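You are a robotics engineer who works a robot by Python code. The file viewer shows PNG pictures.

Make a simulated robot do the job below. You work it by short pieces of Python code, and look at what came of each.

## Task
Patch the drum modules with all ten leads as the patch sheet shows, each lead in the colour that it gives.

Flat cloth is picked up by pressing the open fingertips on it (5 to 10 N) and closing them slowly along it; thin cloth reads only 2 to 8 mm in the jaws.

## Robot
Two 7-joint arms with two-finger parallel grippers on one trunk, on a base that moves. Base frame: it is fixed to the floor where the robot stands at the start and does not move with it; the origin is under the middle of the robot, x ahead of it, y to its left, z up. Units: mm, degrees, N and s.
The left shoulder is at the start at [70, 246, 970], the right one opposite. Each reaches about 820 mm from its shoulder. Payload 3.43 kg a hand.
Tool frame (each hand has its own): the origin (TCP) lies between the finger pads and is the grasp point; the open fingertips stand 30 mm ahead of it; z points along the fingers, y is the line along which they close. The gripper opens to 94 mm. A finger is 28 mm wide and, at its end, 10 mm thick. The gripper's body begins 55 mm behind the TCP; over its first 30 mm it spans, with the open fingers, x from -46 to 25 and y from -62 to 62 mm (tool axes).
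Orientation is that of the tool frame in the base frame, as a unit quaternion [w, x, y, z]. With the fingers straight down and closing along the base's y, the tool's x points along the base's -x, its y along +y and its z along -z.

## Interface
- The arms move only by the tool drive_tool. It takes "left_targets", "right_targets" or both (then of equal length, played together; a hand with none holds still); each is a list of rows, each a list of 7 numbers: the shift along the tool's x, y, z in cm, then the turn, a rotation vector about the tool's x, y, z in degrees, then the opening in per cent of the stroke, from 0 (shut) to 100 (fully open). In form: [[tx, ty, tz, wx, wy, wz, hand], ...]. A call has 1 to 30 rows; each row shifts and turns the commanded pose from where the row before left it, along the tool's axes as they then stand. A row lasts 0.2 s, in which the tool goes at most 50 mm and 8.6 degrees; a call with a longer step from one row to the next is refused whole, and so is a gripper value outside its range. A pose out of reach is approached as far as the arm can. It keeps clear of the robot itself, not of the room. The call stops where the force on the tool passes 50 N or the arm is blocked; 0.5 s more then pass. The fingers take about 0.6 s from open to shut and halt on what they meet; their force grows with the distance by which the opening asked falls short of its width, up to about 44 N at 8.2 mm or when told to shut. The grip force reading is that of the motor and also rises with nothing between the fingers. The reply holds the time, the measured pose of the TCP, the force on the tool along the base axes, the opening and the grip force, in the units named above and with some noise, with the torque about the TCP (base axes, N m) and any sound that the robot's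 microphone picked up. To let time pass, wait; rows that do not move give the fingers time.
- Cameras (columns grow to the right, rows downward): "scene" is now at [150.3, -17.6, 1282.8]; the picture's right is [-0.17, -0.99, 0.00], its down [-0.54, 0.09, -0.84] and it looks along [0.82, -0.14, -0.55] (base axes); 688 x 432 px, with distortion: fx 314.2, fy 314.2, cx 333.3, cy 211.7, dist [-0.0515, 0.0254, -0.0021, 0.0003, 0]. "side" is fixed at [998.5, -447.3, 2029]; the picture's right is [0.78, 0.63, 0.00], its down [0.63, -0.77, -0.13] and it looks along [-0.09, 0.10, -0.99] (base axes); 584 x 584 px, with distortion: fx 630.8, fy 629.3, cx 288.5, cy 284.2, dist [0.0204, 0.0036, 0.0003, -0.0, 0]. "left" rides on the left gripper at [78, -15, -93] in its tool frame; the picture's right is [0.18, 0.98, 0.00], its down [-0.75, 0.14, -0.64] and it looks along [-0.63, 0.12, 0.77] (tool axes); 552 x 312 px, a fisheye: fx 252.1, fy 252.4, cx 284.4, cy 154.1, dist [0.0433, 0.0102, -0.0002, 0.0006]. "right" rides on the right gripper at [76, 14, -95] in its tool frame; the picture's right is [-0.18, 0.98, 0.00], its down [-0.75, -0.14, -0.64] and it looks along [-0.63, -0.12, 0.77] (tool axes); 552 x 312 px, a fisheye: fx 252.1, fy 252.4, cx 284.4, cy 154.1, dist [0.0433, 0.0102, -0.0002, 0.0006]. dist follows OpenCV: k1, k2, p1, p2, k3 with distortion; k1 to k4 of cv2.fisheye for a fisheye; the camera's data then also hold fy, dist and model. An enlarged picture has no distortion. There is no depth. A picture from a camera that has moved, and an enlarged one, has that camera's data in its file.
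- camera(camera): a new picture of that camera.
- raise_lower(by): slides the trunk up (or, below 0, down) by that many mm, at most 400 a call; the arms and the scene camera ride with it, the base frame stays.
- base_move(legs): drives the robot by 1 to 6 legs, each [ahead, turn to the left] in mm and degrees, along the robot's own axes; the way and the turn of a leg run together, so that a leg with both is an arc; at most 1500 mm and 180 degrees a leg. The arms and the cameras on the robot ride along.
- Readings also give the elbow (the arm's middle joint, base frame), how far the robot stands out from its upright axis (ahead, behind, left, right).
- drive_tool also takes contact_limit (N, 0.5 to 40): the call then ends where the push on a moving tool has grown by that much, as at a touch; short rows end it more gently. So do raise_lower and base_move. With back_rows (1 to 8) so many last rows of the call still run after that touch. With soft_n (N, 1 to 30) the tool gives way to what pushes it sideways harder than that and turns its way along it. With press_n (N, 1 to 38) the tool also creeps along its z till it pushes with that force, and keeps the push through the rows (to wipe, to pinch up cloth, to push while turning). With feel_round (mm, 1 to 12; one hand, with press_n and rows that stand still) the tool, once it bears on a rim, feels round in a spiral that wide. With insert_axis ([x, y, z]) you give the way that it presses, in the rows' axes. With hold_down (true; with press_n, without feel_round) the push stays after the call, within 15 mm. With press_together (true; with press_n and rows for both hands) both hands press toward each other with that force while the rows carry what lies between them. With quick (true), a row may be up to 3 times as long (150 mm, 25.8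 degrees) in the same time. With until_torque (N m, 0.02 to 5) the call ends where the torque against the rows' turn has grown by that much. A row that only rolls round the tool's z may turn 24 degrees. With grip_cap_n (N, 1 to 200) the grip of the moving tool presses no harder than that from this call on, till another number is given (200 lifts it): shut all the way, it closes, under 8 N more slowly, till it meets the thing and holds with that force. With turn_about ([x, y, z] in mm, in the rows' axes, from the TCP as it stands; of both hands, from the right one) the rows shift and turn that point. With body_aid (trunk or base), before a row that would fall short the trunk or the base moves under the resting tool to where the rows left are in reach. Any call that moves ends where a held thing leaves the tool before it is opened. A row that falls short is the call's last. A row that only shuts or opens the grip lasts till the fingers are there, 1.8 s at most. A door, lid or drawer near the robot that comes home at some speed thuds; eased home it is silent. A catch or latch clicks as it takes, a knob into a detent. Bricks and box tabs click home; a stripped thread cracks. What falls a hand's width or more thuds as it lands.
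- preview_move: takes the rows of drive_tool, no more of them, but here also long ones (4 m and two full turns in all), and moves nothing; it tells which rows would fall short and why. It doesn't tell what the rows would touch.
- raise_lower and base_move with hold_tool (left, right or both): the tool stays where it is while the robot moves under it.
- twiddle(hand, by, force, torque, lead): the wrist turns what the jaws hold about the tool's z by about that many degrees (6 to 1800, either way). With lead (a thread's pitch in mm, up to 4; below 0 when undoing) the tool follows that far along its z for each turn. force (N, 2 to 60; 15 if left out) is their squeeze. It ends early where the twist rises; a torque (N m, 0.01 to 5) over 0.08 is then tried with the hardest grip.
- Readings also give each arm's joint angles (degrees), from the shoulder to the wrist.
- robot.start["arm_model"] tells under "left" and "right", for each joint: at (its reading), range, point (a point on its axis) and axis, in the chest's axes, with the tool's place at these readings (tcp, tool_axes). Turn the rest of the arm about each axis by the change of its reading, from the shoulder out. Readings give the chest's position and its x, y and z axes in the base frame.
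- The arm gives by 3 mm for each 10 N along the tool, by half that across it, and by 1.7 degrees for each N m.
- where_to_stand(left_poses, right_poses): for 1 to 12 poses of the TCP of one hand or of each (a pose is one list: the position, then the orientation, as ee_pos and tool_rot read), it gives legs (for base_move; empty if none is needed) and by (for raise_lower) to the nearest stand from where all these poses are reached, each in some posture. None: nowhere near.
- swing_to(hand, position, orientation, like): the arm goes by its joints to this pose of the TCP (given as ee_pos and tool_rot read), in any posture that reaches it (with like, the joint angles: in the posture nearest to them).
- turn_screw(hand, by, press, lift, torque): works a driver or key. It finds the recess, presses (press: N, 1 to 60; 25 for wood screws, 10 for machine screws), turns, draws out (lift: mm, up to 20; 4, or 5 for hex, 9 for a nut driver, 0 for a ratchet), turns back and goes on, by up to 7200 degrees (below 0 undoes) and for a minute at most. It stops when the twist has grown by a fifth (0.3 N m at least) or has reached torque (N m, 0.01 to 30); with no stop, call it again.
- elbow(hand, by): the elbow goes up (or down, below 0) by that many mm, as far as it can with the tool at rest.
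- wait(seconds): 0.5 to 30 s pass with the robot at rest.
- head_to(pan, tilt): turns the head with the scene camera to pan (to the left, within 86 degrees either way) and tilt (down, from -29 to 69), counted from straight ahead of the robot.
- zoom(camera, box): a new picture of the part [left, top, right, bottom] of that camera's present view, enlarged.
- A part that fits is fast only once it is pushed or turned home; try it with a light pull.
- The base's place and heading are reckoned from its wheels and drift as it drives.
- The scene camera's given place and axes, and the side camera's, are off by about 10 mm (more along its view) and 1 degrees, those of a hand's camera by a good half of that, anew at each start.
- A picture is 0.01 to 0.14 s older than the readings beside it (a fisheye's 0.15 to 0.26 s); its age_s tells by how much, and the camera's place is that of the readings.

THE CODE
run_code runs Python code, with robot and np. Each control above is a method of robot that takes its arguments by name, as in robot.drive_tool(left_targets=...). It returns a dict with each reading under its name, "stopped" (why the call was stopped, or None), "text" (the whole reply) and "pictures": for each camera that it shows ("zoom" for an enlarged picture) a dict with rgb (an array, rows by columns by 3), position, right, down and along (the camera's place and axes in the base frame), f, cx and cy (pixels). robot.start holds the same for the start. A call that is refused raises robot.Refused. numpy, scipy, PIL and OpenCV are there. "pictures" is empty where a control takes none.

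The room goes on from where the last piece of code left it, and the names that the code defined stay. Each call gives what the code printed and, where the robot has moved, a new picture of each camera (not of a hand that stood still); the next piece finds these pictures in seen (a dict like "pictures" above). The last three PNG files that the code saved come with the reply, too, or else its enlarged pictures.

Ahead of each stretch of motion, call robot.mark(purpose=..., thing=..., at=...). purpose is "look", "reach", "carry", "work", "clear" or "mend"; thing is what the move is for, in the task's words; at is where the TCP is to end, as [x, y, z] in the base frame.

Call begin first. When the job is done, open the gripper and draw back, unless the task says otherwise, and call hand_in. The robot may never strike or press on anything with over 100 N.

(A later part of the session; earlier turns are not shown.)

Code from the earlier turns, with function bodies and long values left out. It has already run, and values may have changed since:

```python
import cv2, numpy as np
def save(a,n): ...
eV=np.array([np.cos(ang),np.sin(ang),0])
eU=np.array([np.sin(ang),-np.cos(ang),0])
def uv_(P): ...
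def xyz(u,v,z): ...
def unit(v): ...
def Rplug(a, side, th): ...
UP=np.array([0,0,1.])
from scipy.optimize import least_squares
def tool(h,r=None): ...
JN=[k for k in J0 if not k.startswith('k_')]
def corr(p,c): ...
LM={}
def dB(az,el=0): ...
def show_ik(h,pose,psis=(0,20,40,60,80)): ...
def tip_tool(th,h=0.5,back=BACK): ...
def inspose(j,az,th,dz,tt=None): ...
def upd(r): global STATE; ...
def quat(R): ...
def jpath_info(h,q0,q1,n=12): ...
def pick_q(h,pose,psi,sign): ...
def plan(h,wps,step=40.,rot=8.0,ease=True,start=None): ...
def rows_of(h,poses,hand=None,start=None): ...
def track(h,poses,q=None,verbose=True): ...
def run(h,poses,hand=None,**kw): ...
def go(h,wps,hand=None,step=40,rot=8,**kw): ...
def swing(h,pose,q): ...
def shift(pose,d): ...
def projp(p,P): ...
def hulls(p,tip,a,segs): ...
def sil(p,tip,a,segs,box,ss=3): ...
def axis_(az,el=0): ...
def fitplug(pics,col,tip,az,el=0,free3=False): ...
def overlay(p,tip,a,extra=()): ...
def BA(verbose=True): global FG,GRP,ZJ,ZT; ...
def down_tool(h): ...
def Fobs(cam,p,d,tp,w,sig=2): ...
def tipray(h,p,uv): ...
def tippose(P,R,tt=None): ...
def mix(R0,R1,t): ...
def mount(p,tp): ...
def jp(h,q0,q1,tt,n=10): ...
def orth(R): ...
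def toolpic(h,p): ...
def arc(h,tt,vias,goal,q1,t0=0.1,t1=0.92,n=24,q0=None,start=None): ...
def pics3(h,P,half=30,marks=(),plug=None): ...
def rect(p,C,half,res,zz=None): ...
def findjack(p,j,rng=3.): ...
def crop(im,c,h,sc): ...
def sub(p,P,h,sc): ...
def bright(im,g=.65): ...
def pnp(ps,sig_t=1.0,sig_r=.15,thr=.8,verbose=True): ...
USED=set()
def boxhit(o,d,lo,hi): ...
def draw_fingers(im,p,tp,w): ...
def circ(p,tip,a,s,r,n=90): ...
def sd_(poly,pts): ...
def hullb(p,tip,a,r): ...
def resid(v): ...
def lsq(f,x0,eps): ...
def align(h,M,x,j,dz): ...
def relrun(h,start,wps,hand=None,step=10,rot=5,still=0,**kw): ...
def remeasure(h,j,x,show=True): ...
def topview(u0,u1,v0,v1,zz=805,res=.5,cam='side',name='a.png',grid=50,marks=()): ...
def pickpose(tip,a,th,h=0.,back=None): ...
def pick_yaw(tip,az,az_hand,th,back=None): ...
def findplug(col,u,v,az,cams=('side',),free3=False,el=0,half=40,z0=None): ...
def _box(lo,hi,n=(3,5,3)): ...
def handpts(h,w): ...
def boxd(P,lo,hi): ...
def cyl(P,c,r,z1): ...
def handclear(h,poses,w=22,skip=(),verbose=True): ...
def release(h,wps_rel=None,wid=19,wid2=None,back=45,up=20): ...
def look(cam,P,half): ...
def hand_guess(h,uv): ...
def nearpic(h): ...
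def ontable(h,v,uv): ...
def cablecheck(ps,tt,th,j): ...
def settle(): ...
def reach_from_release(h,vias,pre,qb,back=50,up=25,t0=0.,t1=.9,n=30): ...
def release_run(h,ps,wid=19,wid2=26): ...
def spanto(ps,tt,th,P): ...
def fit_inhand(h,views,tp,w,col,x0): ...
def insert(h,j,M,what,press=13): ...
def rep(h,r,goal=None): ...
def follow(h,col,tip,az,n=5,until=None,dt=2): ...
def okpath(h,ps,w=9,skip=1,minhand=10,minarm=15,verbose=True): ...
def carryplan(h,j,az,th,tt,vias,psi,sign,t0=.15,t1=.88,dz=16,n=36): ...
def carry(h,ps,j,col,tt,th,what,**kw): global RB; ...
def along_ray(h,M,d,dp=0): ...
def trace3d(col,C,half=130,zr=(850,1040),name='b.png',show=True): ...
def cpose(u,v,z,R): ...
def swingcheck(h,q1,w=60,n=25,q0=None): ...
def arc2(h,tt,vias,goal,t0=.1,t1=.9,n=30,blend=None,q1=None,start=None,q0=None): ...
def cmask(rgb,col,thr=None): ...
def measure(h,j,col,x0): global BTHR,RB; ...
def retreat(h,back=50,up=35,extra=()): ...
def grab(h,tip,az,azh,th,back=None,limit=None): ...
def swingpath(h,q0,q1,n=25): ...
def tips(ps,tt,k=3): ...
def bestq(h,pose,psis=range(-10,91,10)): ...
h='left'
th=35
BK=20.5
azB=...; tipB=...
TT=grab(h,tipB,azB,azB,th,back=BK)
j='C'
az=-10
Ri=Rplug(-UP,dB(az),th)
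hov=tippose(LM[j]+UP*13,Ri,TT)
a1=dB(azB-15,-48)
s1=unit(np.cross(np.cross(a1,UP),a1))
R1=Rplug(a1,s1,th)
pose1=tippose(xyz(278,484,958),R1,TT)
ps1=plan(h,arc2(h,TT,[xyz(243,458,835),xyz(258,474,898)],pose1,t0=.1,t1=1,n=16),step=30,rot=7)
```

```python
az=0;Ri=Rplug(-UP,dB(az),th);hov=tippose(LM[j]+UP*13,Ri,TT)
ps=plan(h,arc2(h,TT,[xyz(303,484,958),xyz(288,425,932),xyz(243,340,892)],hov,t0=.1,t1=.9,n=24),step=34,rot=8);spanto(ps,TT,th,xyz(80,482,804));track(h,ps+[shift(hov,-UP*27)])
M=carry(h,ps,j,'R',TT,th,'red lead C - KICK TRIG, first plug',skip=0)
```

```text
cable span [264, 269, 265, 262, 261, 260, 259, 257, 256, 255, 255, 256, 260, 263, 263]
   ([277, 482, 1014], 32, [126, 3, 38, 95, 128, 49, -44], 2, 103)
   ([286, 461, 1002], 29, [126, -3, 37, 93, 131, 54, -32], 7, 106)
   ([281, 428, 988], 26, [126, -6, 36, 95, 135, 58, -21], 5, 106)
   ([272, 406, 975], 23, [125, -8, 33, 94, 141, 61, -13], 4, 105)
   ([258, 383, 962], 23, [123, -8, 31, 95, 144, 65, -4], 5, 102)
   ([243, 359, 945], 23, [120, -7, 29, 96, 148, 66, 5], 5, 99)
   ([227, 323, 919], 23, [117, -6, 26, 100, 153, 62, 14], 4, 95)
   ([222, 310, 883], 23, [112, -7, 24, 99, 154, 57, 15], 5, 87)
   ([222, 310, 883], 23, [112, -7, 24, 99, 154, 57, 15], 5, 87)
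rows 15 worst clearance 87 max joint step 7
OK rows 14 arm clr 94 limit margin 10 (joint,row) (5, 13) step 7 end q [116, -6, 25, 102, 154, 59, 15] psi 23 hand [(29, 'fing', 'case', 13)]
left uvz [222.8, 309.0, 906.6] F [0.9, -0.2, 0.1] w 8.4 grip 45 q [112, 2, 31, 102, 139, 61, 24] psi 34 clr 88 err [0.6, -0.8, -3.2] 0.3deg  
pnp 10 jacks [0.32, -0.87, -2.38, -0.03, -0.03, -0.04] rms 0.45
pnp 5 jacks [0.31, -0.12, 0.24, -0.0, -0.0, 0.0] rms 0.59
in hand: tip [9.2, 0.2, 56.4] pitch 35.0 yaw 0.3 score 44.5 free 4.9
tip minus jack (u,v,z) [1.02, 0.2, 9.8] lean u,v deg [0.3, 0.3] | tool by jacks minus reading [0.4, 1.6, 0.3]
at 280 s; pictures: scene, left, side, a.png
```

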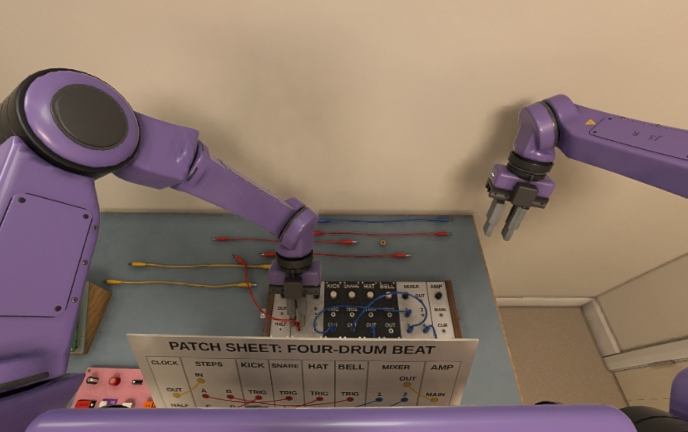

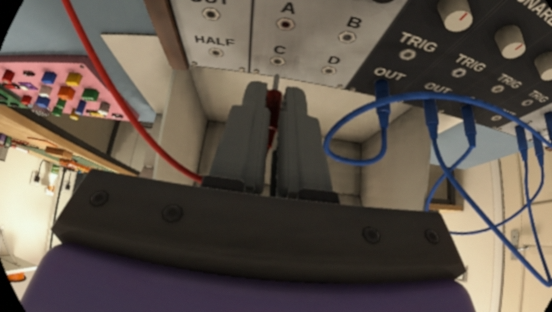

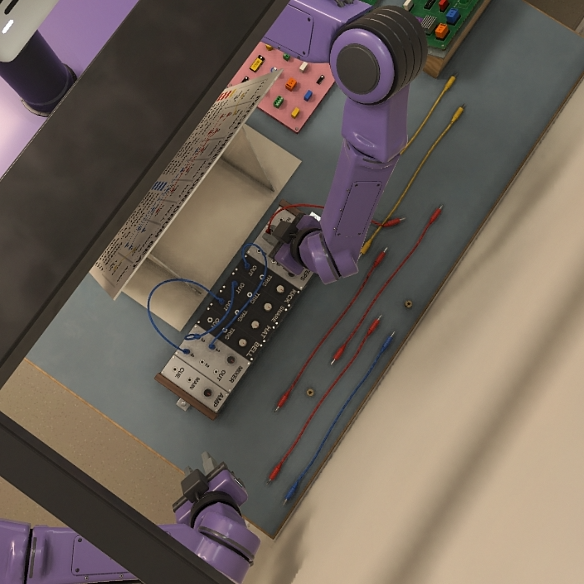

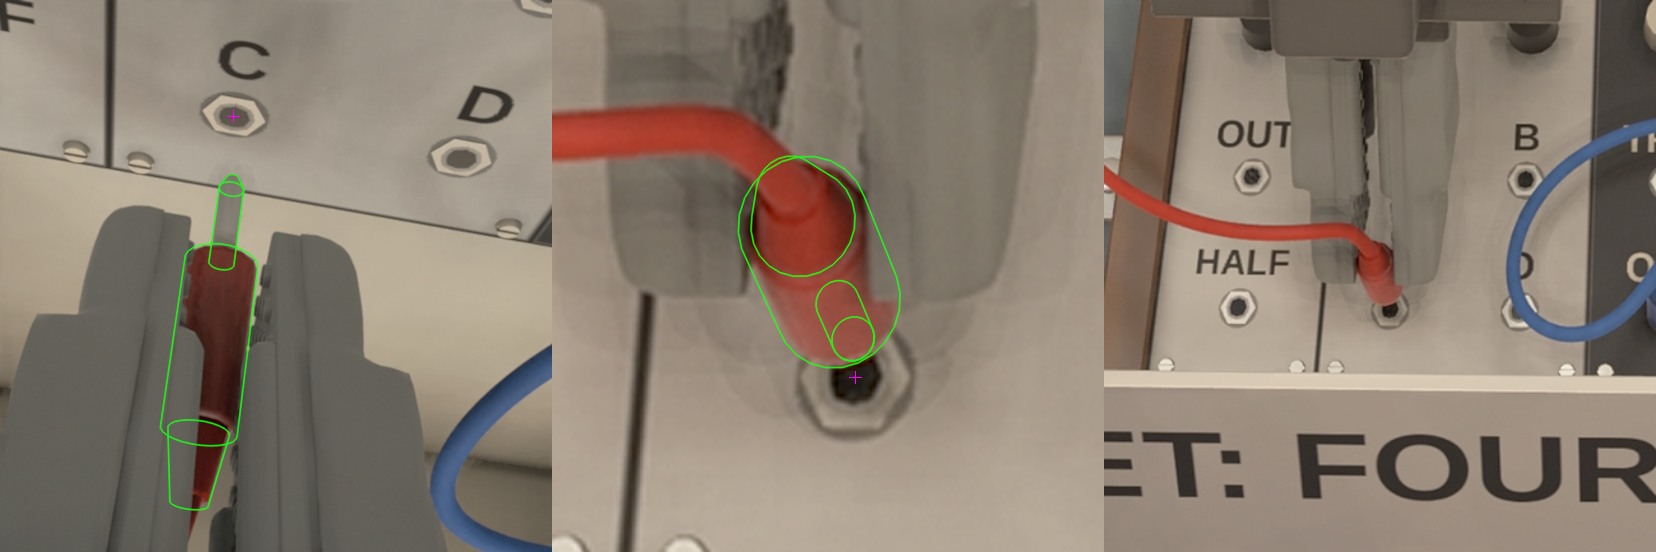

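```python
M2=insert(h,j,M,'red plug into STEPS C');print(USED)
im=topview(-60,240,380,560,res=.3,cam='scene',name='b.png')
```

```text
left uvz [222.3, 310.5, 900.7] F [-0.6, 1.4, -1.7] w 8.4 grip 44 q [110, 2, 31, 101, 139, 62, 24] psi 34 clr 85  
tip minus jack [0.64, 0.36, 4.53] lean [0.3, -0.3] | by jacks minus reading [0.5, 1.1, 0.9]
left uvz [223.0, 308.5, 896.5] F [-0.2, -0.3, -0.3] w 8.4 grip 45 q [110, 2, 31, 101, 138, 60, 24] psi 33 clr 85  
left uvz [222.2, 310.4, 881.8] F [-0.1, 0.3, 0.9] w 8.4 grip 44 q [106, 2, 30, 98, 138, 62, 23] psi 35 clr 78 ['the left tool went since the first touch: [1.2, 0.5, -6.7]', 'heard: snap', 'stopped in row 3 (left hand): it sank and bears again, or is held from two sides; the commanded pose is now th'] STOPPED
285.5
tip minus jack [0.09, -0.37, -14.28] lean [-0.1, -1.8] | by jacks minus reading [-0.2, 1.8, 0.3]
{'M3', 'M4', 'SO', 'KO', 'M1', 'HO', 'C'}
at 285 s; pictures: scene, left, side, a.png, b.png
```

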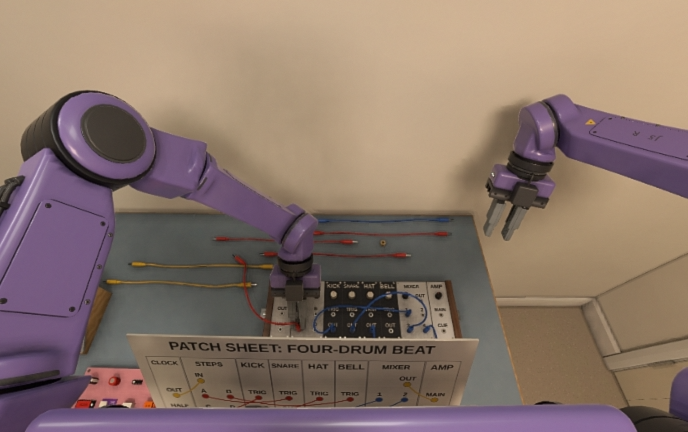

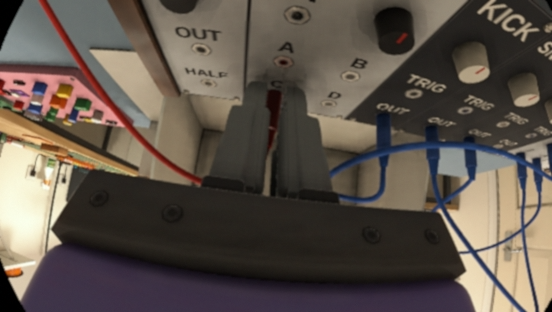

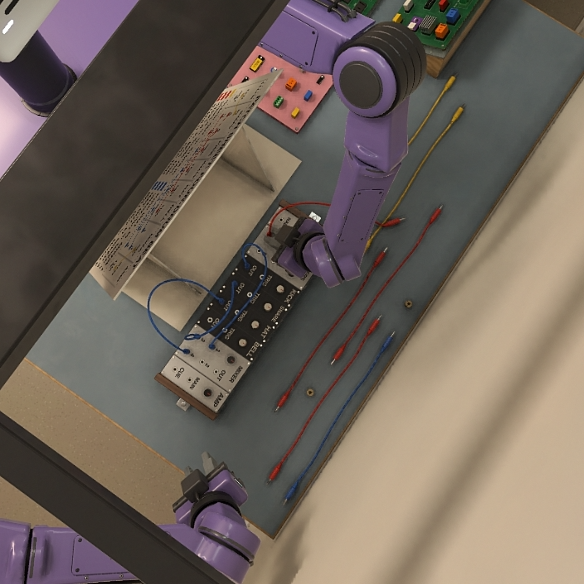

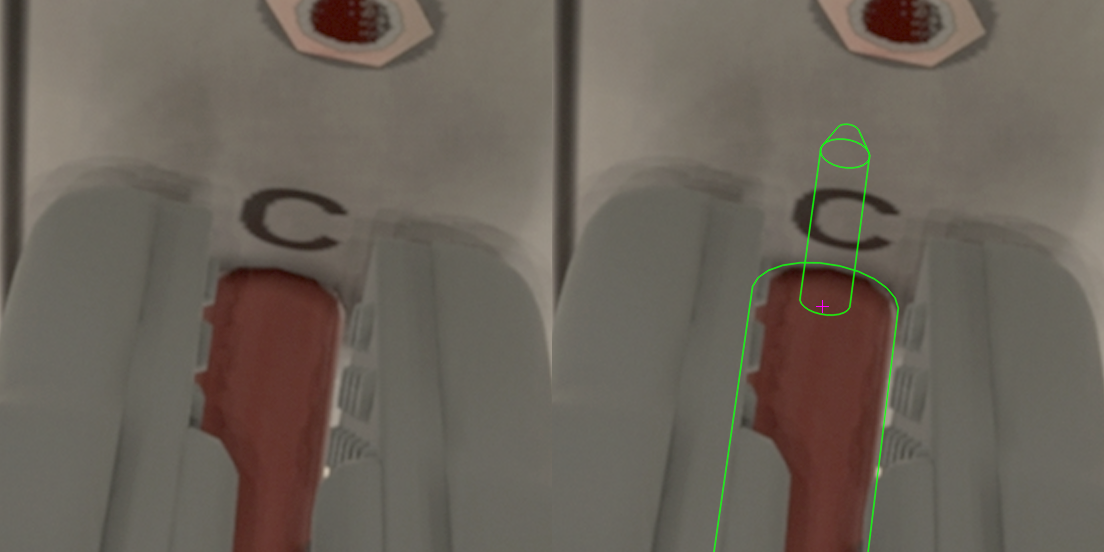

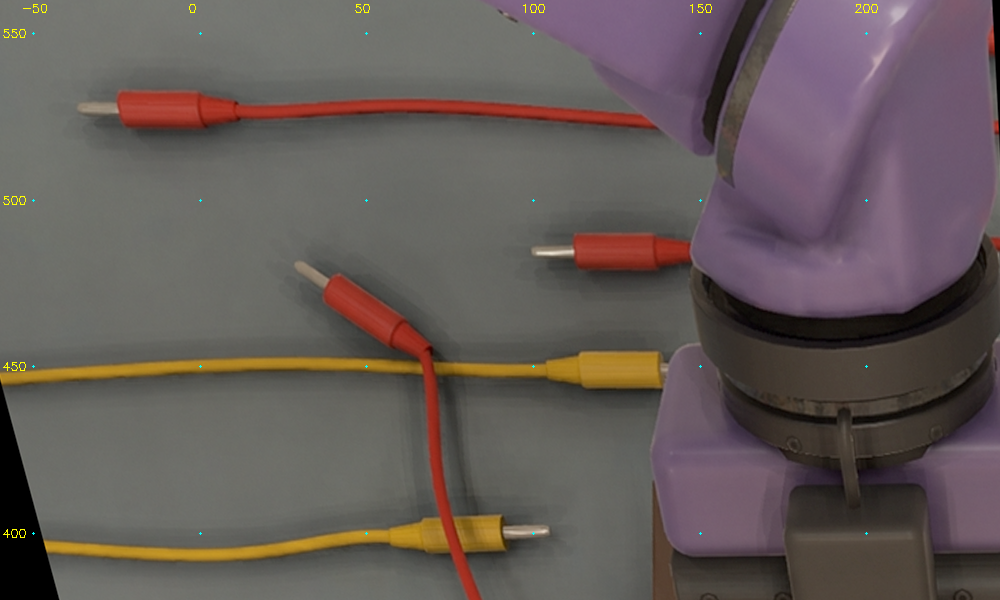

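```python
tipA,azA,_=findplug('R',28,481,-57,cams=('side','scene'))
for i in range(3):
    upd(robot.wait(seconds=2));tipA,azA,_=findplug('R',*uv_(tipA)[:2],azA,cams=('side','scene'))
im=topview(-20,160,410,540,res=.2,cam='scene',name='b.png',grid=10)
for azh in(-20,-30,-57):
    for th_ in(35,40):
        print(azh,th_,bestq('left',pick_yaw(tipA,azA,azh,th_,18)));handclear('left',[pick_yaw(tipA,azA,azh,th_,18)],22)
```

```text
plug R tip [28.4, 481.7, 803.8] az -55.6 el 0.0 misfit 0.047
plug R tip [28.3, 481.6, 803.8] az -55.6 el 0.0 misfit 0.052
plug R tip [28.3, 481.8, 803.8] az -55.6 el 0.0 misfit 0.044
plug R tip [28.3, 481.7, 803.8] az -55.6 el 0.0 misfit 0.050
-20 35 {'-': (np.float64(51.163565501104586), 20, [97, 2, 12, 111, -132, -86, 18], 51, 25), '+': (np.float64(51.22918291579845), 90, [53, 50, 71, 111, -39, 94, 91], 51, 33)}
hand clearance (mm, part, thing, row): [(3, 'body', 'case', 0), (23, 'body', 'table', 0), (23, 'wrist', 'case', 0), (29, 'body', 'knob', 0)]
-20 40 {'-': (60, 20, [100, 4, 12, 112, -135, -78, 13], 65, 27), '+': (60, 20, [100, 4, 12, 112, 1, 78, 149], 65, 23)}
hand clearance (mm, part, thing, row): [(10, 'body', 'case', 0)]
-30 35 {'-': (np.float64(51.1717980597175), 20, [97, -3, 13, 108, -119, -84, 20], 51, 20), '+': (np.float64(51.23037598854921), 90, [57, 44, 68, 108, -36, 106, 92], 51, 36)}
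hand clearance (mm, part, thing, row): [(9, 'body', 'case', 0), (13, 'wrist', 'case', 0), (23, 'body', 'table', 0), (25, 'wrist', 'knob', 0)]
-30 40 {'-': (60, 20, [100, -1, 14, 109, -122, -77, 15], 66, 22), '+': (60, 20, [100, -1, 14, 109, 15, 77, 152], 66, 20)}
hand clearance (mm, part, thing, row): [(17, 'body', 'case', 0), (22, 'wrist', 'case', 0)]
-57 35 {'-': (np.float64(51.17811411486332), 30, [94, -4, 22, 95, -89, -89, 16], 51, 19), '+': (np.float64(51.235782961403515), 30, [94, -4, 22, 95, 39, 89, 144], 51, 19)}
hand clearance (mm, part, thing, row): [(0, 'body', 'case', 0), (4, 'wrist', 'case', 0), (9, 'wrist', 'knob', 0), (23, 'body', 'table', 0)]
-57 40 {'-': (np.float64(58.23601124226656), 30, [96, -1, 22, 97, -91, -82, 12], 58, 22), '+': (np.float64(58.23601124226656), 30, [96, -1, 22, 97, 41, 82, 145], 58, 22)}
hand clearance (mm, part, thing, row): [(5, 'body', 'case', 0), (15, 'wrist', 'case', 0), (23, 'wrist', 'knob', 0)]
at 291 s; pictures: scene, side, a.png, b.png
```

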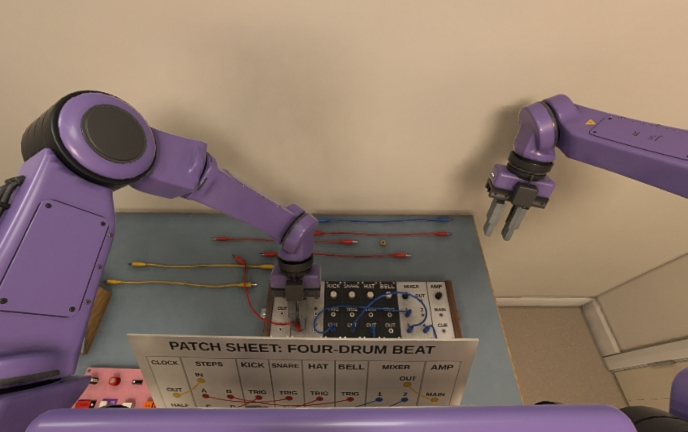

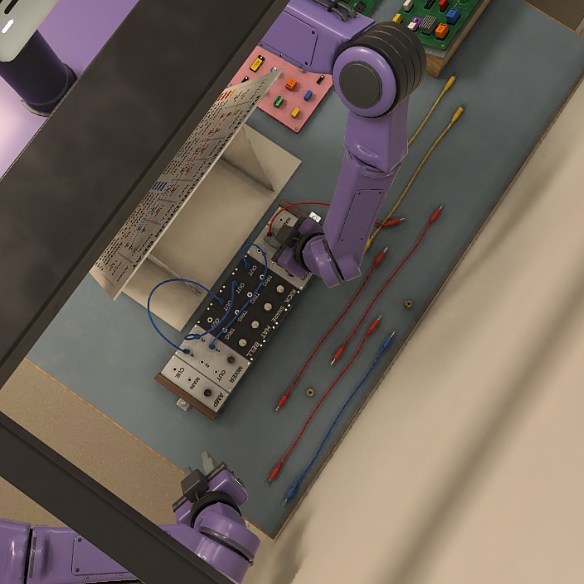

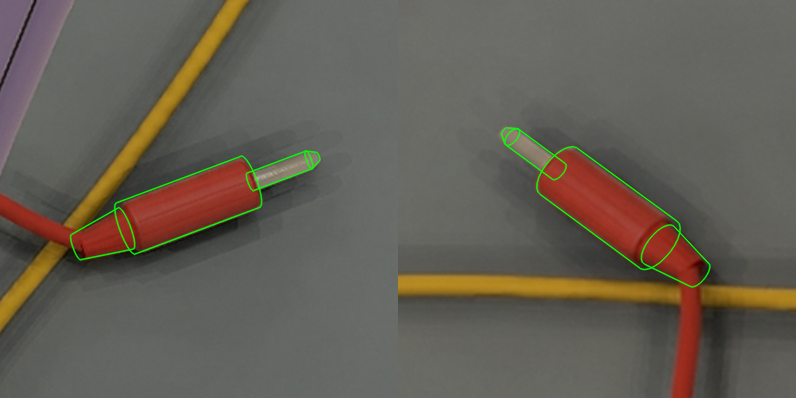

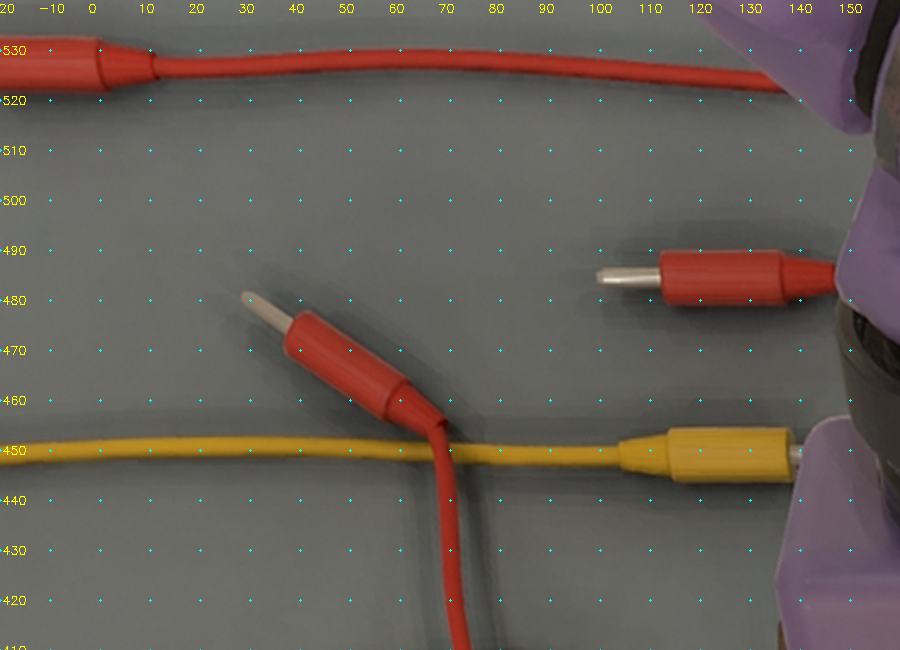

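```python
th=40;BK=18;azh=-20
pk=pick_yaw(tipA,azA,azh,th,BK);show_ik(h,pk,(10,20,30,40,50));handclear(h,[pk],25)
psr=retreat(h,back=45,up=45);qr=track(h,psr,verbose=False);print(qr.round());handclear(h,psr,18,skip=('C',))
for psi,dz in((30,60),(30,80),(40,70)):
    via=shift(pk,UP*dz);q2=pick_q(h,via,psi,1);print(q2.round());swingcheck(h,q2,24,q0=qr);track(h,plan(h,[pk],start=via),q=q2,verbose=False)
ps=reach_from_release(h,[xyz(140,410,950)],shift(pk,UP*26),pick_q(h,shift(pk,UP*26),30,1),back=45,up=45);okpath(h,ps,24,skip=3);track(h,ps)
```

```text
psi 10 [101, -5, 7, 112, -133, -74, 19] clear 66
  psi 10 [101, -5, 7, 112, 6, 74, 158] clear 66
  psi 20 [100, 4, 12, 112, -135, -78, 13] clear 65
  psi 20 [100, 4, 12, 112, 1, 78, 149] clear 65
  psi 30 [97, 12, 17, 112, -137, -81, 6] clear 63
  psi 30 [97, 12, 17, 112, -3, 81, 140] clear 63
  psi 40 [94, 21, 23, 112, -139, -84, 0] clear 62
  psi 40 [94, 21, 23, 112, -8, 84, 131] clear 62
  psi 50 [90, 28, 30, 112, -142, -87, -7] clear 63
  psi 50 [90, 28, 30, 112, -13, 87, 122] clear 63
hand clearance (mm, part, thing, row): [(10, 'body', 'case', 0)]
rows 4 worst clearance 81 max joint step 4
[117.   6.  34. 100. 138.  73.  20.]
hand clearance (mm, part, thing, row): [(14, 'fing', 'case', 0)]
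[109.  14.  17. 122.   0.  81. 138.]
swing: arm clr 72 hand [] tcp [[222, 337, 963], [148, 347, 931], [87, 368, 912], [46, 396, 902], [29, 424, 896], [35, 444, 892], [60, 451, 891]]
rows 3 worst clearance 63 max joint step 6
[113.  15.  18. 125.   2.  80. 137.]
swing: arm clr 67 hand [] tcp [[222, 337, 963], [148, 347, 935], [87, 368, 919], [47, 396, 911], [29, 423, 909], [35, 444, 909], [60, 451, 911]]
rows 4 worst clearance 63 max joint step 5
[108.  24.  22. 124.  -3.  84. 128.]
swing: arm clr 67 hand [] tcp [[222, 337, 963], [149, 346, 934], [89, 366, 915], [48, 393, 903], [30, 420, 897], [35, 441, 896], [60, 451, 901]]
rows 3 worst clearance 62 max joint step 7
rows 4 worst clearance 82 max joint step 4
NOT OK rows 18 arm clr 62 limit margin 0 (joint,row) (2, 11) step 18 end q [107, -15, 3, 117, 10, 68, 169] psi -1 hand []
   ([222, 319, 900], 35, [109, 3, 31, 98, 138, 65, 22], 3, 83)
   ([201, 358, 962], 27, [120, 0, 30, 98, 135, 76, 24], 4, 99)
   ([170, 387, 957], 14, [125, -13, 25, 98, 128, 74, 40], 6, 105)
   ([144, 408, 951], 5, [129, -22, 22, 105, 115, 63, 69], 12, 108)
   ([117, 424, 937], 5, [128, -22, 21, 116, 79, 56, 114], 16, 80)
   ([86, 441, 900], 2, [118, -19, 11, 122, 28, 63, 159], 18, 62)
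   ([60, 451, 857], -1, [107, -15, 3, 117, 10, 68, 169], 4, 76)
rows 18 worst clearance 62 max joint step 18
at 291 s; pictures: none, as the robot has not moved
```

```python
via=shift(pk,UP*85);q2=pick_q(h,via,32,1)
robot.mark(purpose='clear',thing='red plug in STEPS C',at=psr[-1][0].round().tolist())
r=release_run(h,psr)
if not r['stopped']:
    robot.mark(purpose='reach',thing='red lead C - KICK TRIG, second plug',at=pk[0].round().tolist())
    r=swing(h,via,q2)
    r=go(h,[shift(pk,UP*17)],hand=26,step=30);settle()
    tipB,azB,_=findplug('R',*uv_(tipA)[:2],azA,cams=(h,));print(uv_(tipB).round(1),azB)
```

```text
left uvz [220.5, 337.6, 963.4] F [1.0, 0.6, 0.0] w 24.4 grip 0 q [118, 5, 33, 101, 139, 73, 19] psi 34 clr 97 err [-1.6, 0.3, 0.5] 0.3deg  
left uvz [60.3, 451.1, 915.0] F [-0.3, -0.4, 0.0] w 24.4 grip 0 q [112, 20, 20, 126, 0, 82, 132] psi 35 clr 66 err [0.3, 0.2, -0.5] 0.3deg  
left uvz [60.4, 450.0, 848.3] F [0.4, 0.0, 0.4] w 24.4 grip 0 q [99, 16, 19, 115, -5, 83, 136] psi 34 clr 68 err [0.4, -0.9, 0.8] 0.6deg  
plug R tip [29.4, 481.8, 803.8] az -55.3 el 0.0 misfit 0.058
[ 29.4 481.8 803.8] -55.32894878010138
at 298 s; pictures: scene, left, side, a.png
```

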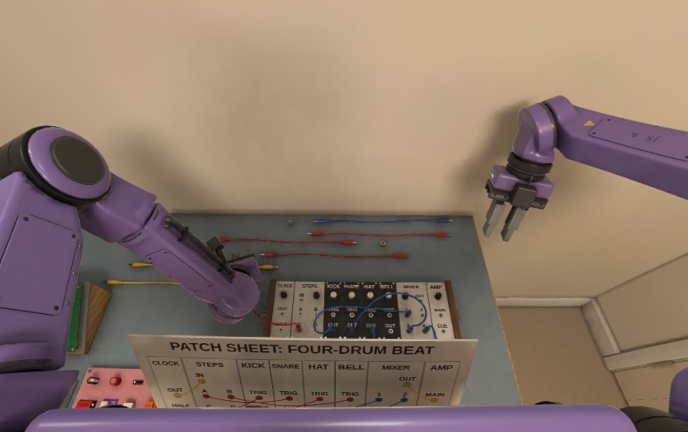

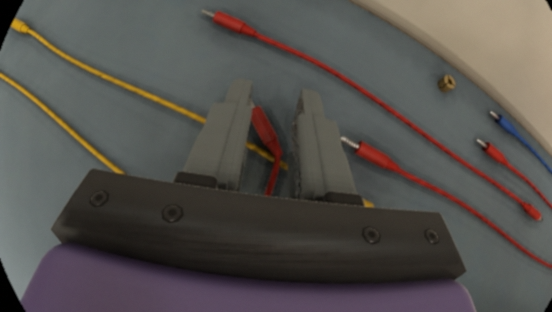

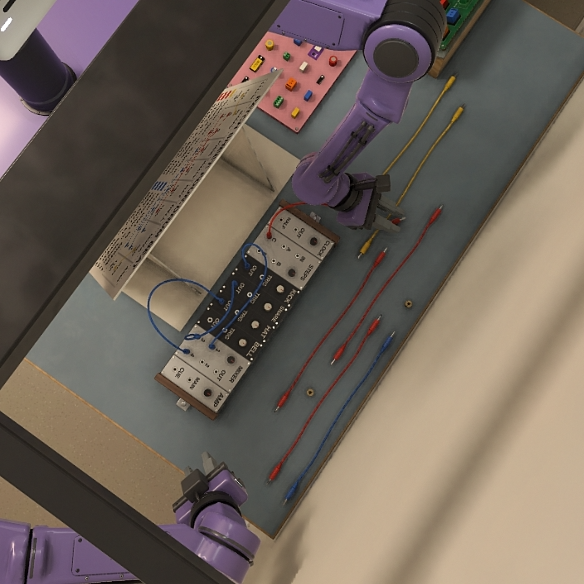

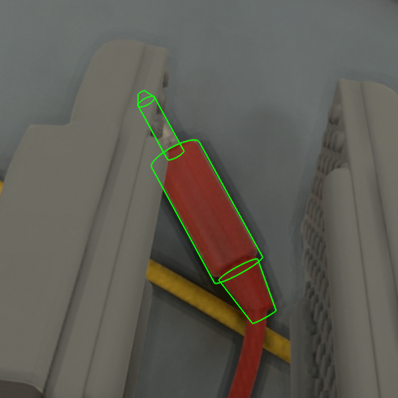

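```python
TT=grab(h,tipB,azB,azh,th,back=BK,limit=6);print(TT)
```

```text
hand clearance (mm, part, thing, row): [(10, 'body', 'case', 0)]
left uvz [60.6, 451.6, 831.3] F [0.2, 0.4, -0.8] w 24.4 grip 0 q [96, 16, 20, 112, -5, 82, 136] psi 34 clr 63  
left uvz [61.6, 451.8, 829.6] F [0.4, 0.3, -0.1] w 8.2 grip 44 q [96, 16, 20, 112, -5, 82, 136] psi 34 clr 62  
corner [ 56.  464.5 800.9] grip 43.8
[10.39942573  0.         51.29948413]
at 302 s; pictures: scene, left, side, a.png
```

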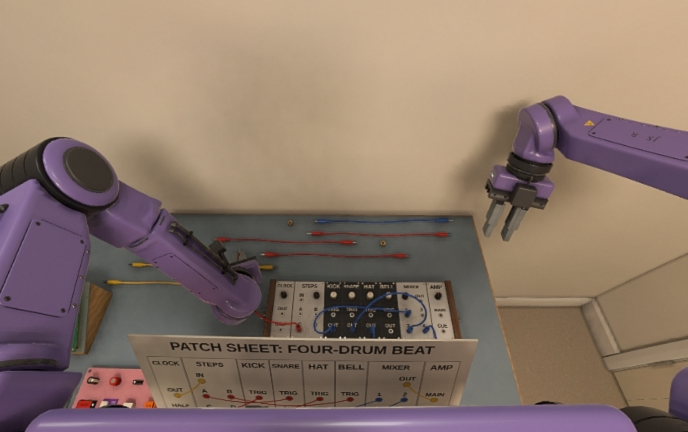

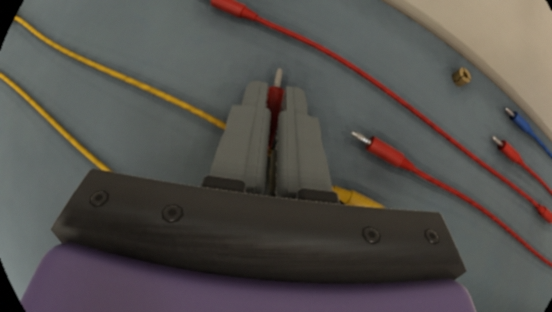

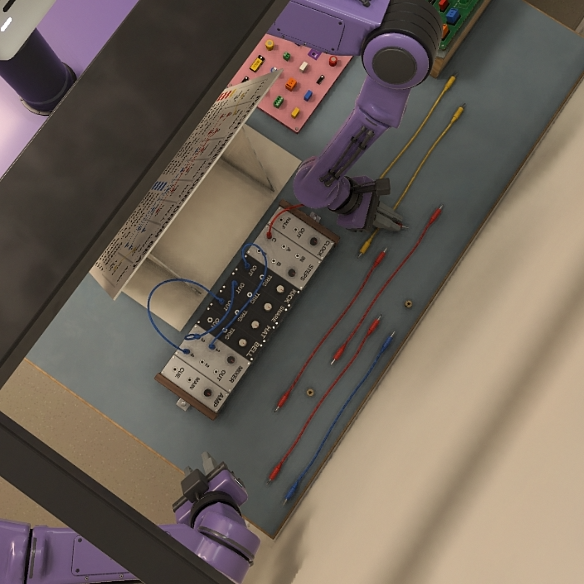

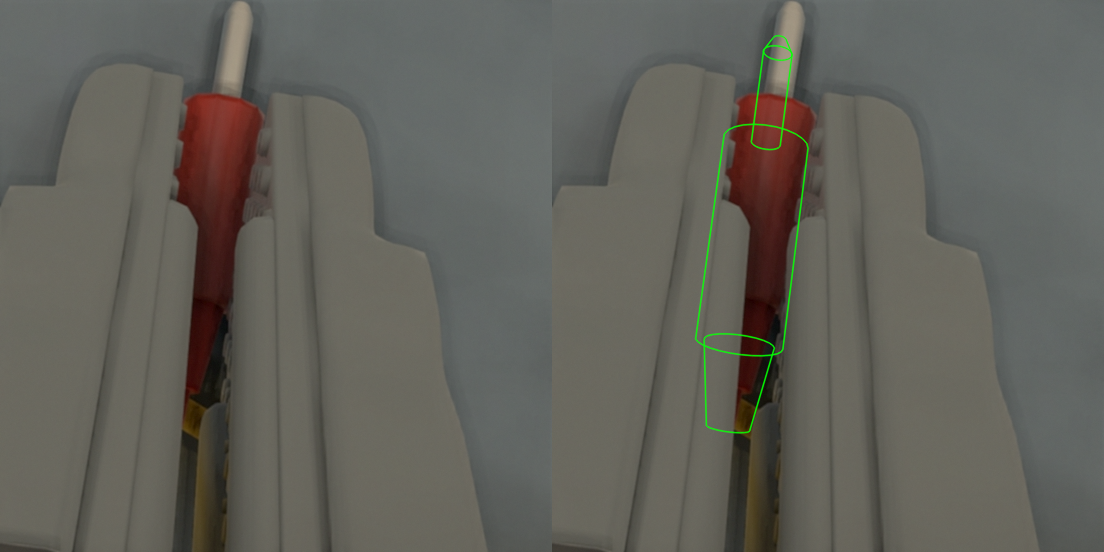

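```python
j='KT';az=0;TT=tip_tool(th,0,22.5)[0];print(TT)
Ri=Rplug(-UP,dB(az),th);P_end=LM[j]+eV*26+UP*22;hov=tippose(P_end,Ri,TT)
vias=[xyz(48,480,850),xyz(70,420,925),xyz(130,320,975),xyz(215,262,985),xyz(285,285,965),xyz(296,338,920)]
for bl,t1 in((None,.5),(None,.6),(.5,.55)):
    qb=pick_q(h,hov,40,1)
    ps=plan(h,arc2(h,TT,vias,hov,t0=.04,t1=t1,n=48,blend=bl,q1=qb),step=36,rot=8);okpath(h,ps,skip=2);spanto(ps,TT,th,LM['C']+UP*35);track(h,ps)
Qb=trace3d('B',xyz(330,310,880),half=90,zr=(850,910),name='b.png');m=(Qb[:,1]>315)&(Qb[:,1]<335)&(Qb[:,2]<885)
for uu in(270,280,294,310,335,377,417): 
    k=m&(abs(Qb[:,0]-uu)<1.5);print(uu,Qb[k].mean(0).round(1) if k.any() else None)
```

```text
[13.29196997  0.         54.74668413]
OK rows 21 arm clr 56 limit margin 15 (joint,row) (4, 4) step 18 end q [95, 1, 48, 75, 120, 89, 21] psi 52 hand [(23, 'fing', 'knob', 18)]
cable span [235, 209, 196, 191, 185, 178, 162, 155, 148, 126, 101, 101]
   ([62, 446, 847], 34, [99, 16, 20, 116, -5, 83, 136], 4, 69)
   ([67, 421, 930], 40, [123, 30, 22, 129, 33, 56, 111], 16, 74)
   ([79, 399, 983], 48, [131, 38, 29, 125, 81, 59, 61], 16, 112)
   ([102, 368, 1016], 51, [127, 37, 36, 117, 103, 79, 31], 8, 110)
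   ([159, 317, 1031], 52, [119, 30, 43, 112, 116, 91, 22], 3, 104)
   ([256, 293, 1029], 55, [113, 17, 53, 108, 122, 85, 34], 6, 91)
   ([296, 363, 971], 52, [103, 4, 50, 83, 121, 91, 23], 9, 72)
   ([295, 371, 918], 52, [95, 1, 48, 75, 120, 89, 21], 2, 56)
rows 21 worst clearance 56 max joint step 18
OK rows 20 arm clr 54 limit margin 10 (joint,row) (4, 4) step 18 end q [95, 1, 49, 75, 118, 90, 21] psi 54 hand [(23, 'fing', 'knob', 17)]
cable span [235, 205, 188, 179, 173, 166, 156, 152, 136, 108, 101]
   ([62, 446, 846], 34, [99, 16, 20, 115, -5, 83, 136], 4, 69)
   ([71, 412, 939], 39, [125, 28, 21, 132, 30, 58, 115], 15, 65)
   ([89, 377, 995], 46, [136, 37, 27, 132, 78, 57, 69], 15, 101)
   ([123, 335, 1028], 52, [131, 38, 38, 125, 101, 75, 42], 7, 103)
   ([193, 293, 1035], 55, [118, 28, 48, 116, 117, 87, 31], 5, 87)
   ([286, 312, 1014], 57, [108, 12, 55, 100, 120, 87, 34], 8, 84)
   ([296, 370, 936], 54, [97, 2, 50, 78, 119, 90, 22], 5, 60)
   ([295, 371, 918], 54, [95, 1, 49, 75, 118, 90, 21], 2, 54)
rows 20 worst clearance 54 max joint step 18
OK rows 22 arm clr 47 limit margin 17 (joint,row) (4, 4) step 13 end q [92, 4, 53, 75, 112, 92, 23] psi 60 hand [(23, 'fing', 'knob', 19)]
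cable span [235, 203, 183, 175, 170, 169, 165, 156, 151, 136, 108, 101]
   ([62, 446, 846], 34, [99, 16, 20, 115, -5, 83, 136], 4, 69)
   ([81, 415, 931], 43, [116, 21, 30, 127, 32, 79, 106], 13, 73)
   ([99, 391, 981], 48, [123, 26, 39, 124, 67, 81, 75], 10, 106)
   ([118, 362, 1014], 52, [122, 30, 44, 118, 88, 89, 49], 8, 107)
   ([146, 328, 1030], 57, [118, 33, 47, 114, 104, 94, 30], 5, 103)
   ([229, 287, 1035], 63, [110, 26, 57, 113, 112, 90, 36], 5, 84)
   ([293, 341, 995], 61, [101, 10, 58, 91, 113, 93, 30], 9, 71)
   ([295, 371, 918], 60, [92, 4, 53, 75, 112, 92, 23], 2, 47)
   ([295, 371, 918], 60, [92, 4, 53, 75, 112, 92, 23], 2, 47)
rows 22 worst clearance 47 max joint step 13
270 None
280 [280. 321. 879.]
294 [294. 326. 879.]
310 [310.  329.5 872.5]
335 [334.9 330.  871.6]
377 [377. 328. 869.]
417 [417.  322.5 874. ]
at 302 s; pictures: b.png, a.png
```

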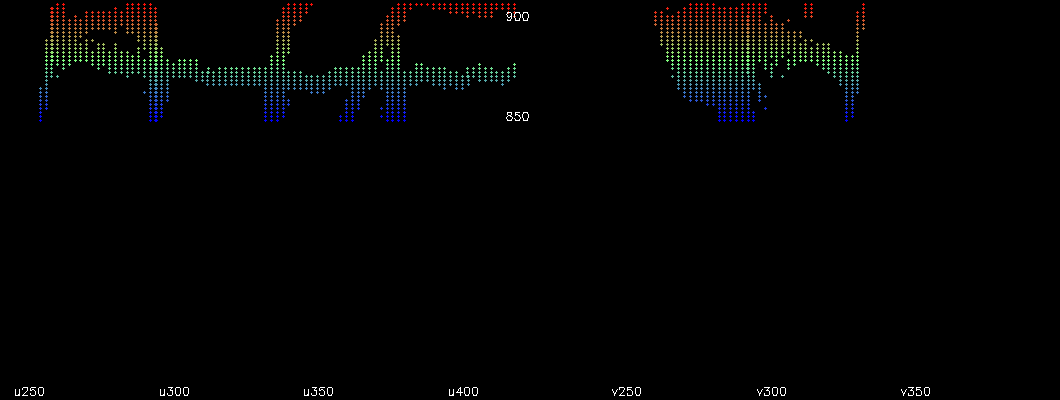

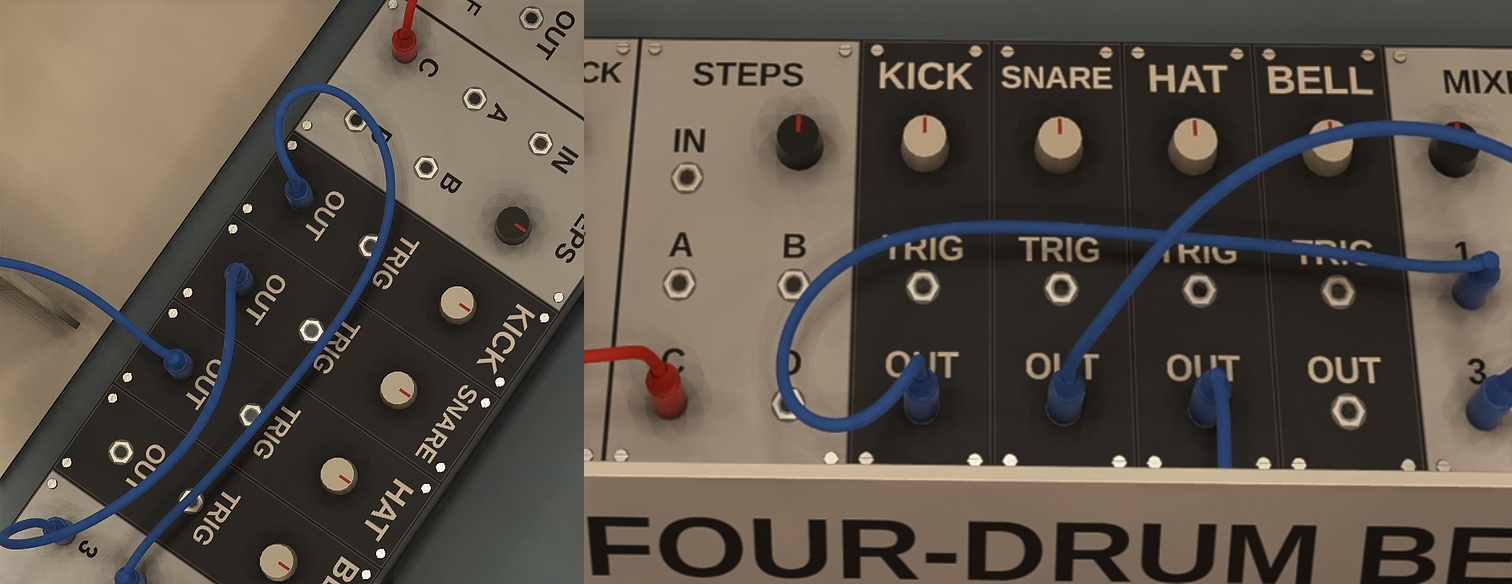

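```python
P_end=LM[j]+eV*21+UP*12;hov=tippose(P_end,Ri,TT)
vias=[xyz(48,480,850),xyz(70,420,925),xyz(130,320,975),xyz(215,262,985),xyz(283,285,965),xyz(296,340,915)]
ps=plan(h,arc2(h,TT,vias,hov,t0=.04,t1=.52,n=48),step=32,rot=7)
M=carry(h,ps,j,'R',TT,th,'red lead C - KICK TRIG, second plug',skip=2)
```

```text
OK rows 24 arm clr 54 limit margin 14 (joint,row) (4, 4) step 16 end q [94, 1, 47, 76, 120, 87, 21] psi 52 hand [(13, 'fing', 'knob', 21), (28, 'fing', 'case', 21)]
left uvz [292.7, 366.6, 909.3] F [-0.3, -0.2, 0.0] w 8.5 grip 44 q [96, 0, 45, 76, 124, 86, 20] psi 50 clr 60 err [-2.0, 0.2, 1.1] 0.3deg  
no jacks
pnp 7 jacks [0.29, -0.04, 0.37, -0.0, -0.0, -0.0] rms 0.29
in hand: tip [15.3, -0.1, 51.5] pitch 42.3 yaw 0.1 score 47.9 free 2.7
tip minus jack (u,v,z) [-1.25, 23.7, 16.78] lean u,v deg [0.1, 2.4] | tool by jacks minus reading [1.1, -1.4, 2.4]
at 308 s; pictures: scene, left, side, a.png
```

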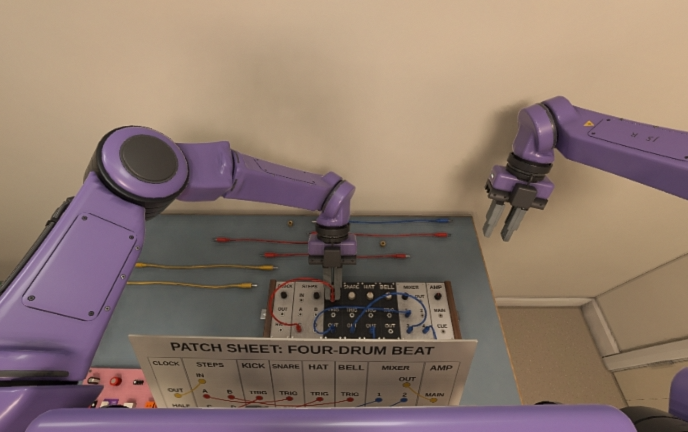

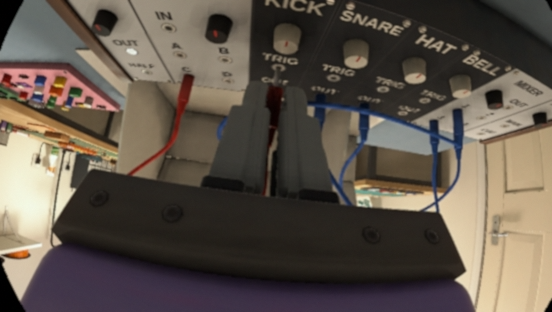

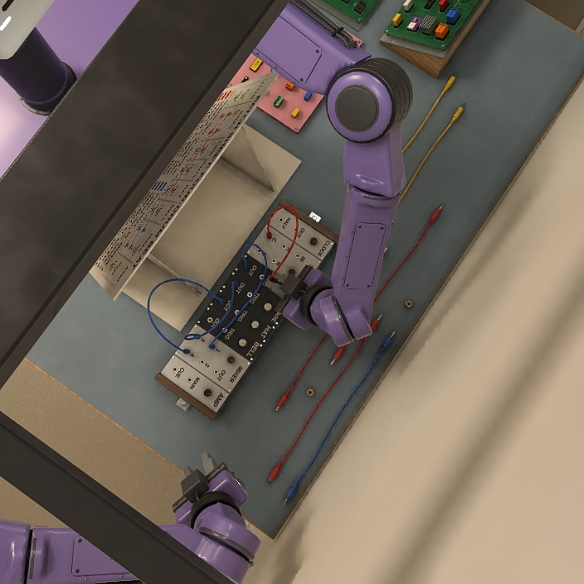

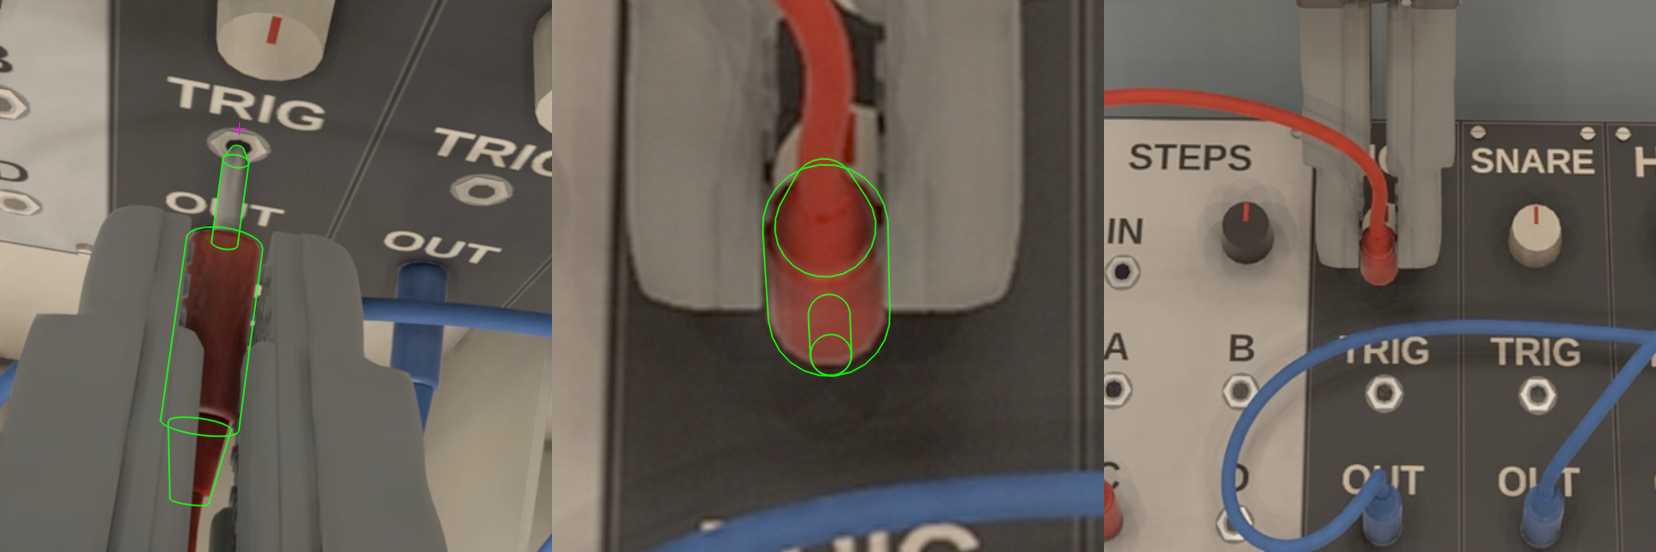

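```python
def pnp(ps,sig_t=1.0,sig_r=.15,thr=.8,verbose=True):
    """small pose correction of a camera from the jacks it sees (pictures taken at one pose)"""
    D=[]
    for p in ps:
        for j in JN:
            if j in USED: continue
            f=findjack(p,j,6.)
            if f and f[2]>thr and np.abs(f[1]).max()<5.9: D.append((p,j,f[0],f[1]))
    if not D: print('no jacks');return np.zeros(6)
    def res(c): return np.r_[np.concatenate([(projp(corr(p,c),LM[j])[0]-u)/(0.12*p['f']/np.linalg.norm(LM[j]-p['position'])) for p,j,u,d in D]),c/np.array([sig_t]*3+[sig_r]*3)]
    s=least_squares(res,np.zeros(6),loss='soft_l1')
    if verbose: print('pnp',[d[1] for d in D],s.x.round(2).tolist(),'rms',np.sqrt(np.mean(res(s.x)[:-6]**2)).round(2))
    return s.x
M=measure(h,j,'R',[*TT,th,0])
```

```text
pnp ['KT', 'ST', 'IN', 'B', 'KT', 'BO', 'ST', 'HT', 'BT'] [0.38, -1.65, -2.67, -0.07, 0.08, -0.21] rms 0.98
pnp ['CLK', 'IN', 'A', 'B', 'KT', 'ST', 'HT'] [0.26, -0.01, 0.47, -0.0, -0.0, -0.0] rms 0.33
in hand: tip [14.2, -0.1, 53.8] pitch 42.2 yaw -0.1 score 48.6 free 3.8
tip minus jack (u,v,z) [-1.43, 24.46, 14.35] lean u,v deg [0.0, 2.3] | tool by jacks minus reading [0.7, 1.6, 1.1]
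at 308 s; pictures: a.png
```

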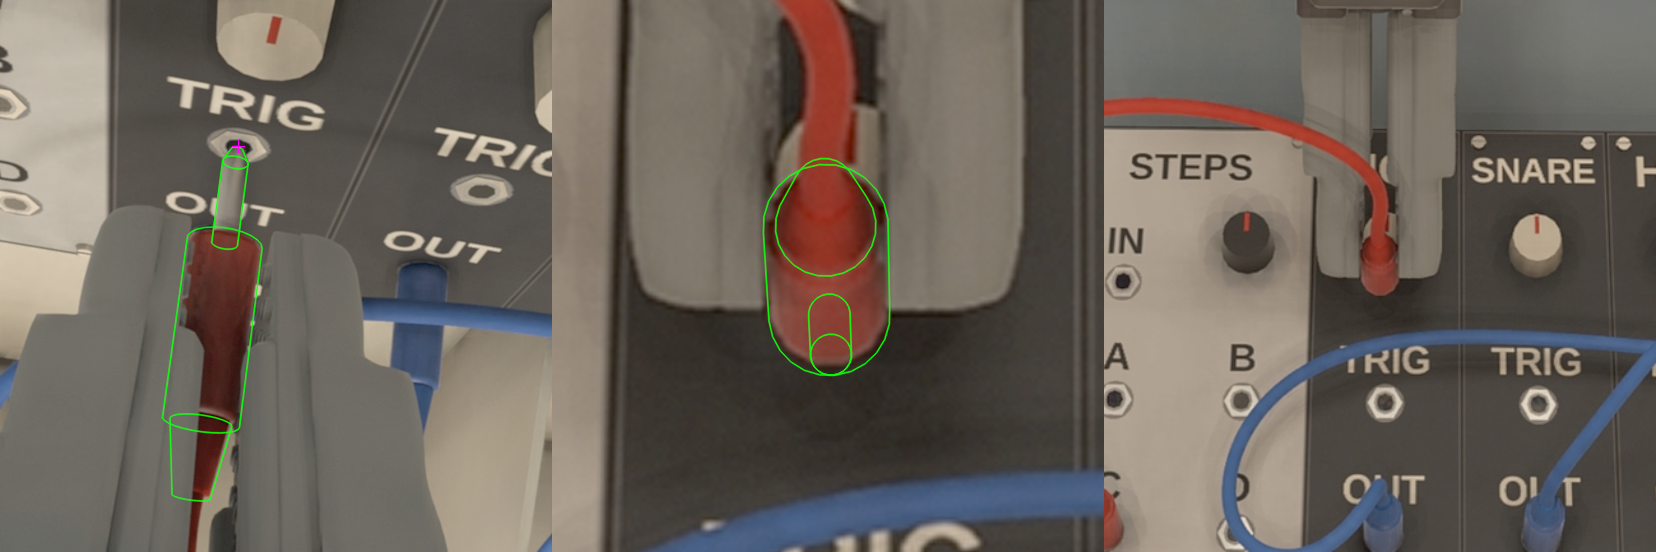

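```python
def approach(h,j,M,what,pre,dz=3.5,show=True):
    X=M['x'];g=align(h,M,X,j,0)
    robot.mark(purpose='work',thing=what,at=(g[0]-UP*14).round().tolist())
    r=relrun(h,M['tp'],[shift(g,eU*a+eV*b+UP*c) for a,b,c in pre]+[shift(g,UP*dz)],step=7,rot=4,still=1)
    if r['stopped']: return None
    return remeasure(h,j,X,show=show)
def finish(h,j,M2,press=13):
    X=M2['x'];g=align(h,M2,X,j,0.8);e=(M2['tip']-LM[j])[:2]
    if np.linalg.norm(e)>.45: r=relrun(h,M2['tp'],[g],step=3)
    r=upd(robot.drive_tool(**{h+'_targets':[[0,0,0,0,0,0,0]]*3},press_n=press,feel_round=2,insert_axis=down_tool(h)));rep(h,r);print(r['clock'])
    M2=remeasure(h,j,X)
    if (M2['tip']-LM[j])[2]<-12.8: USED.add(j)
    return M2
M['x'][3]=43.
M2=approach(h,j,M,'red plug into KICK TRIG',[(0,17,6.5),(0,8,4)])
sv=look('scene',LM[j]+UP*20,45);save(bright(sv['rgb']),'b.png')
```

```text
left uvz [294.4, 344.4, 897.2] F [0.1, 0.4, -1.0] w 8.5 grip 44 q [93, -1, 45, 76, 124, 86, 21] psi 51 clr 54  
tip minus jack [0.78, 0.88, 2.44] lean [0.1, -0.0] | by jacks minus reading [0.9, 3.1, 0.0]
at 310 s; pictures: scene, left, side, a.png, b.png
```

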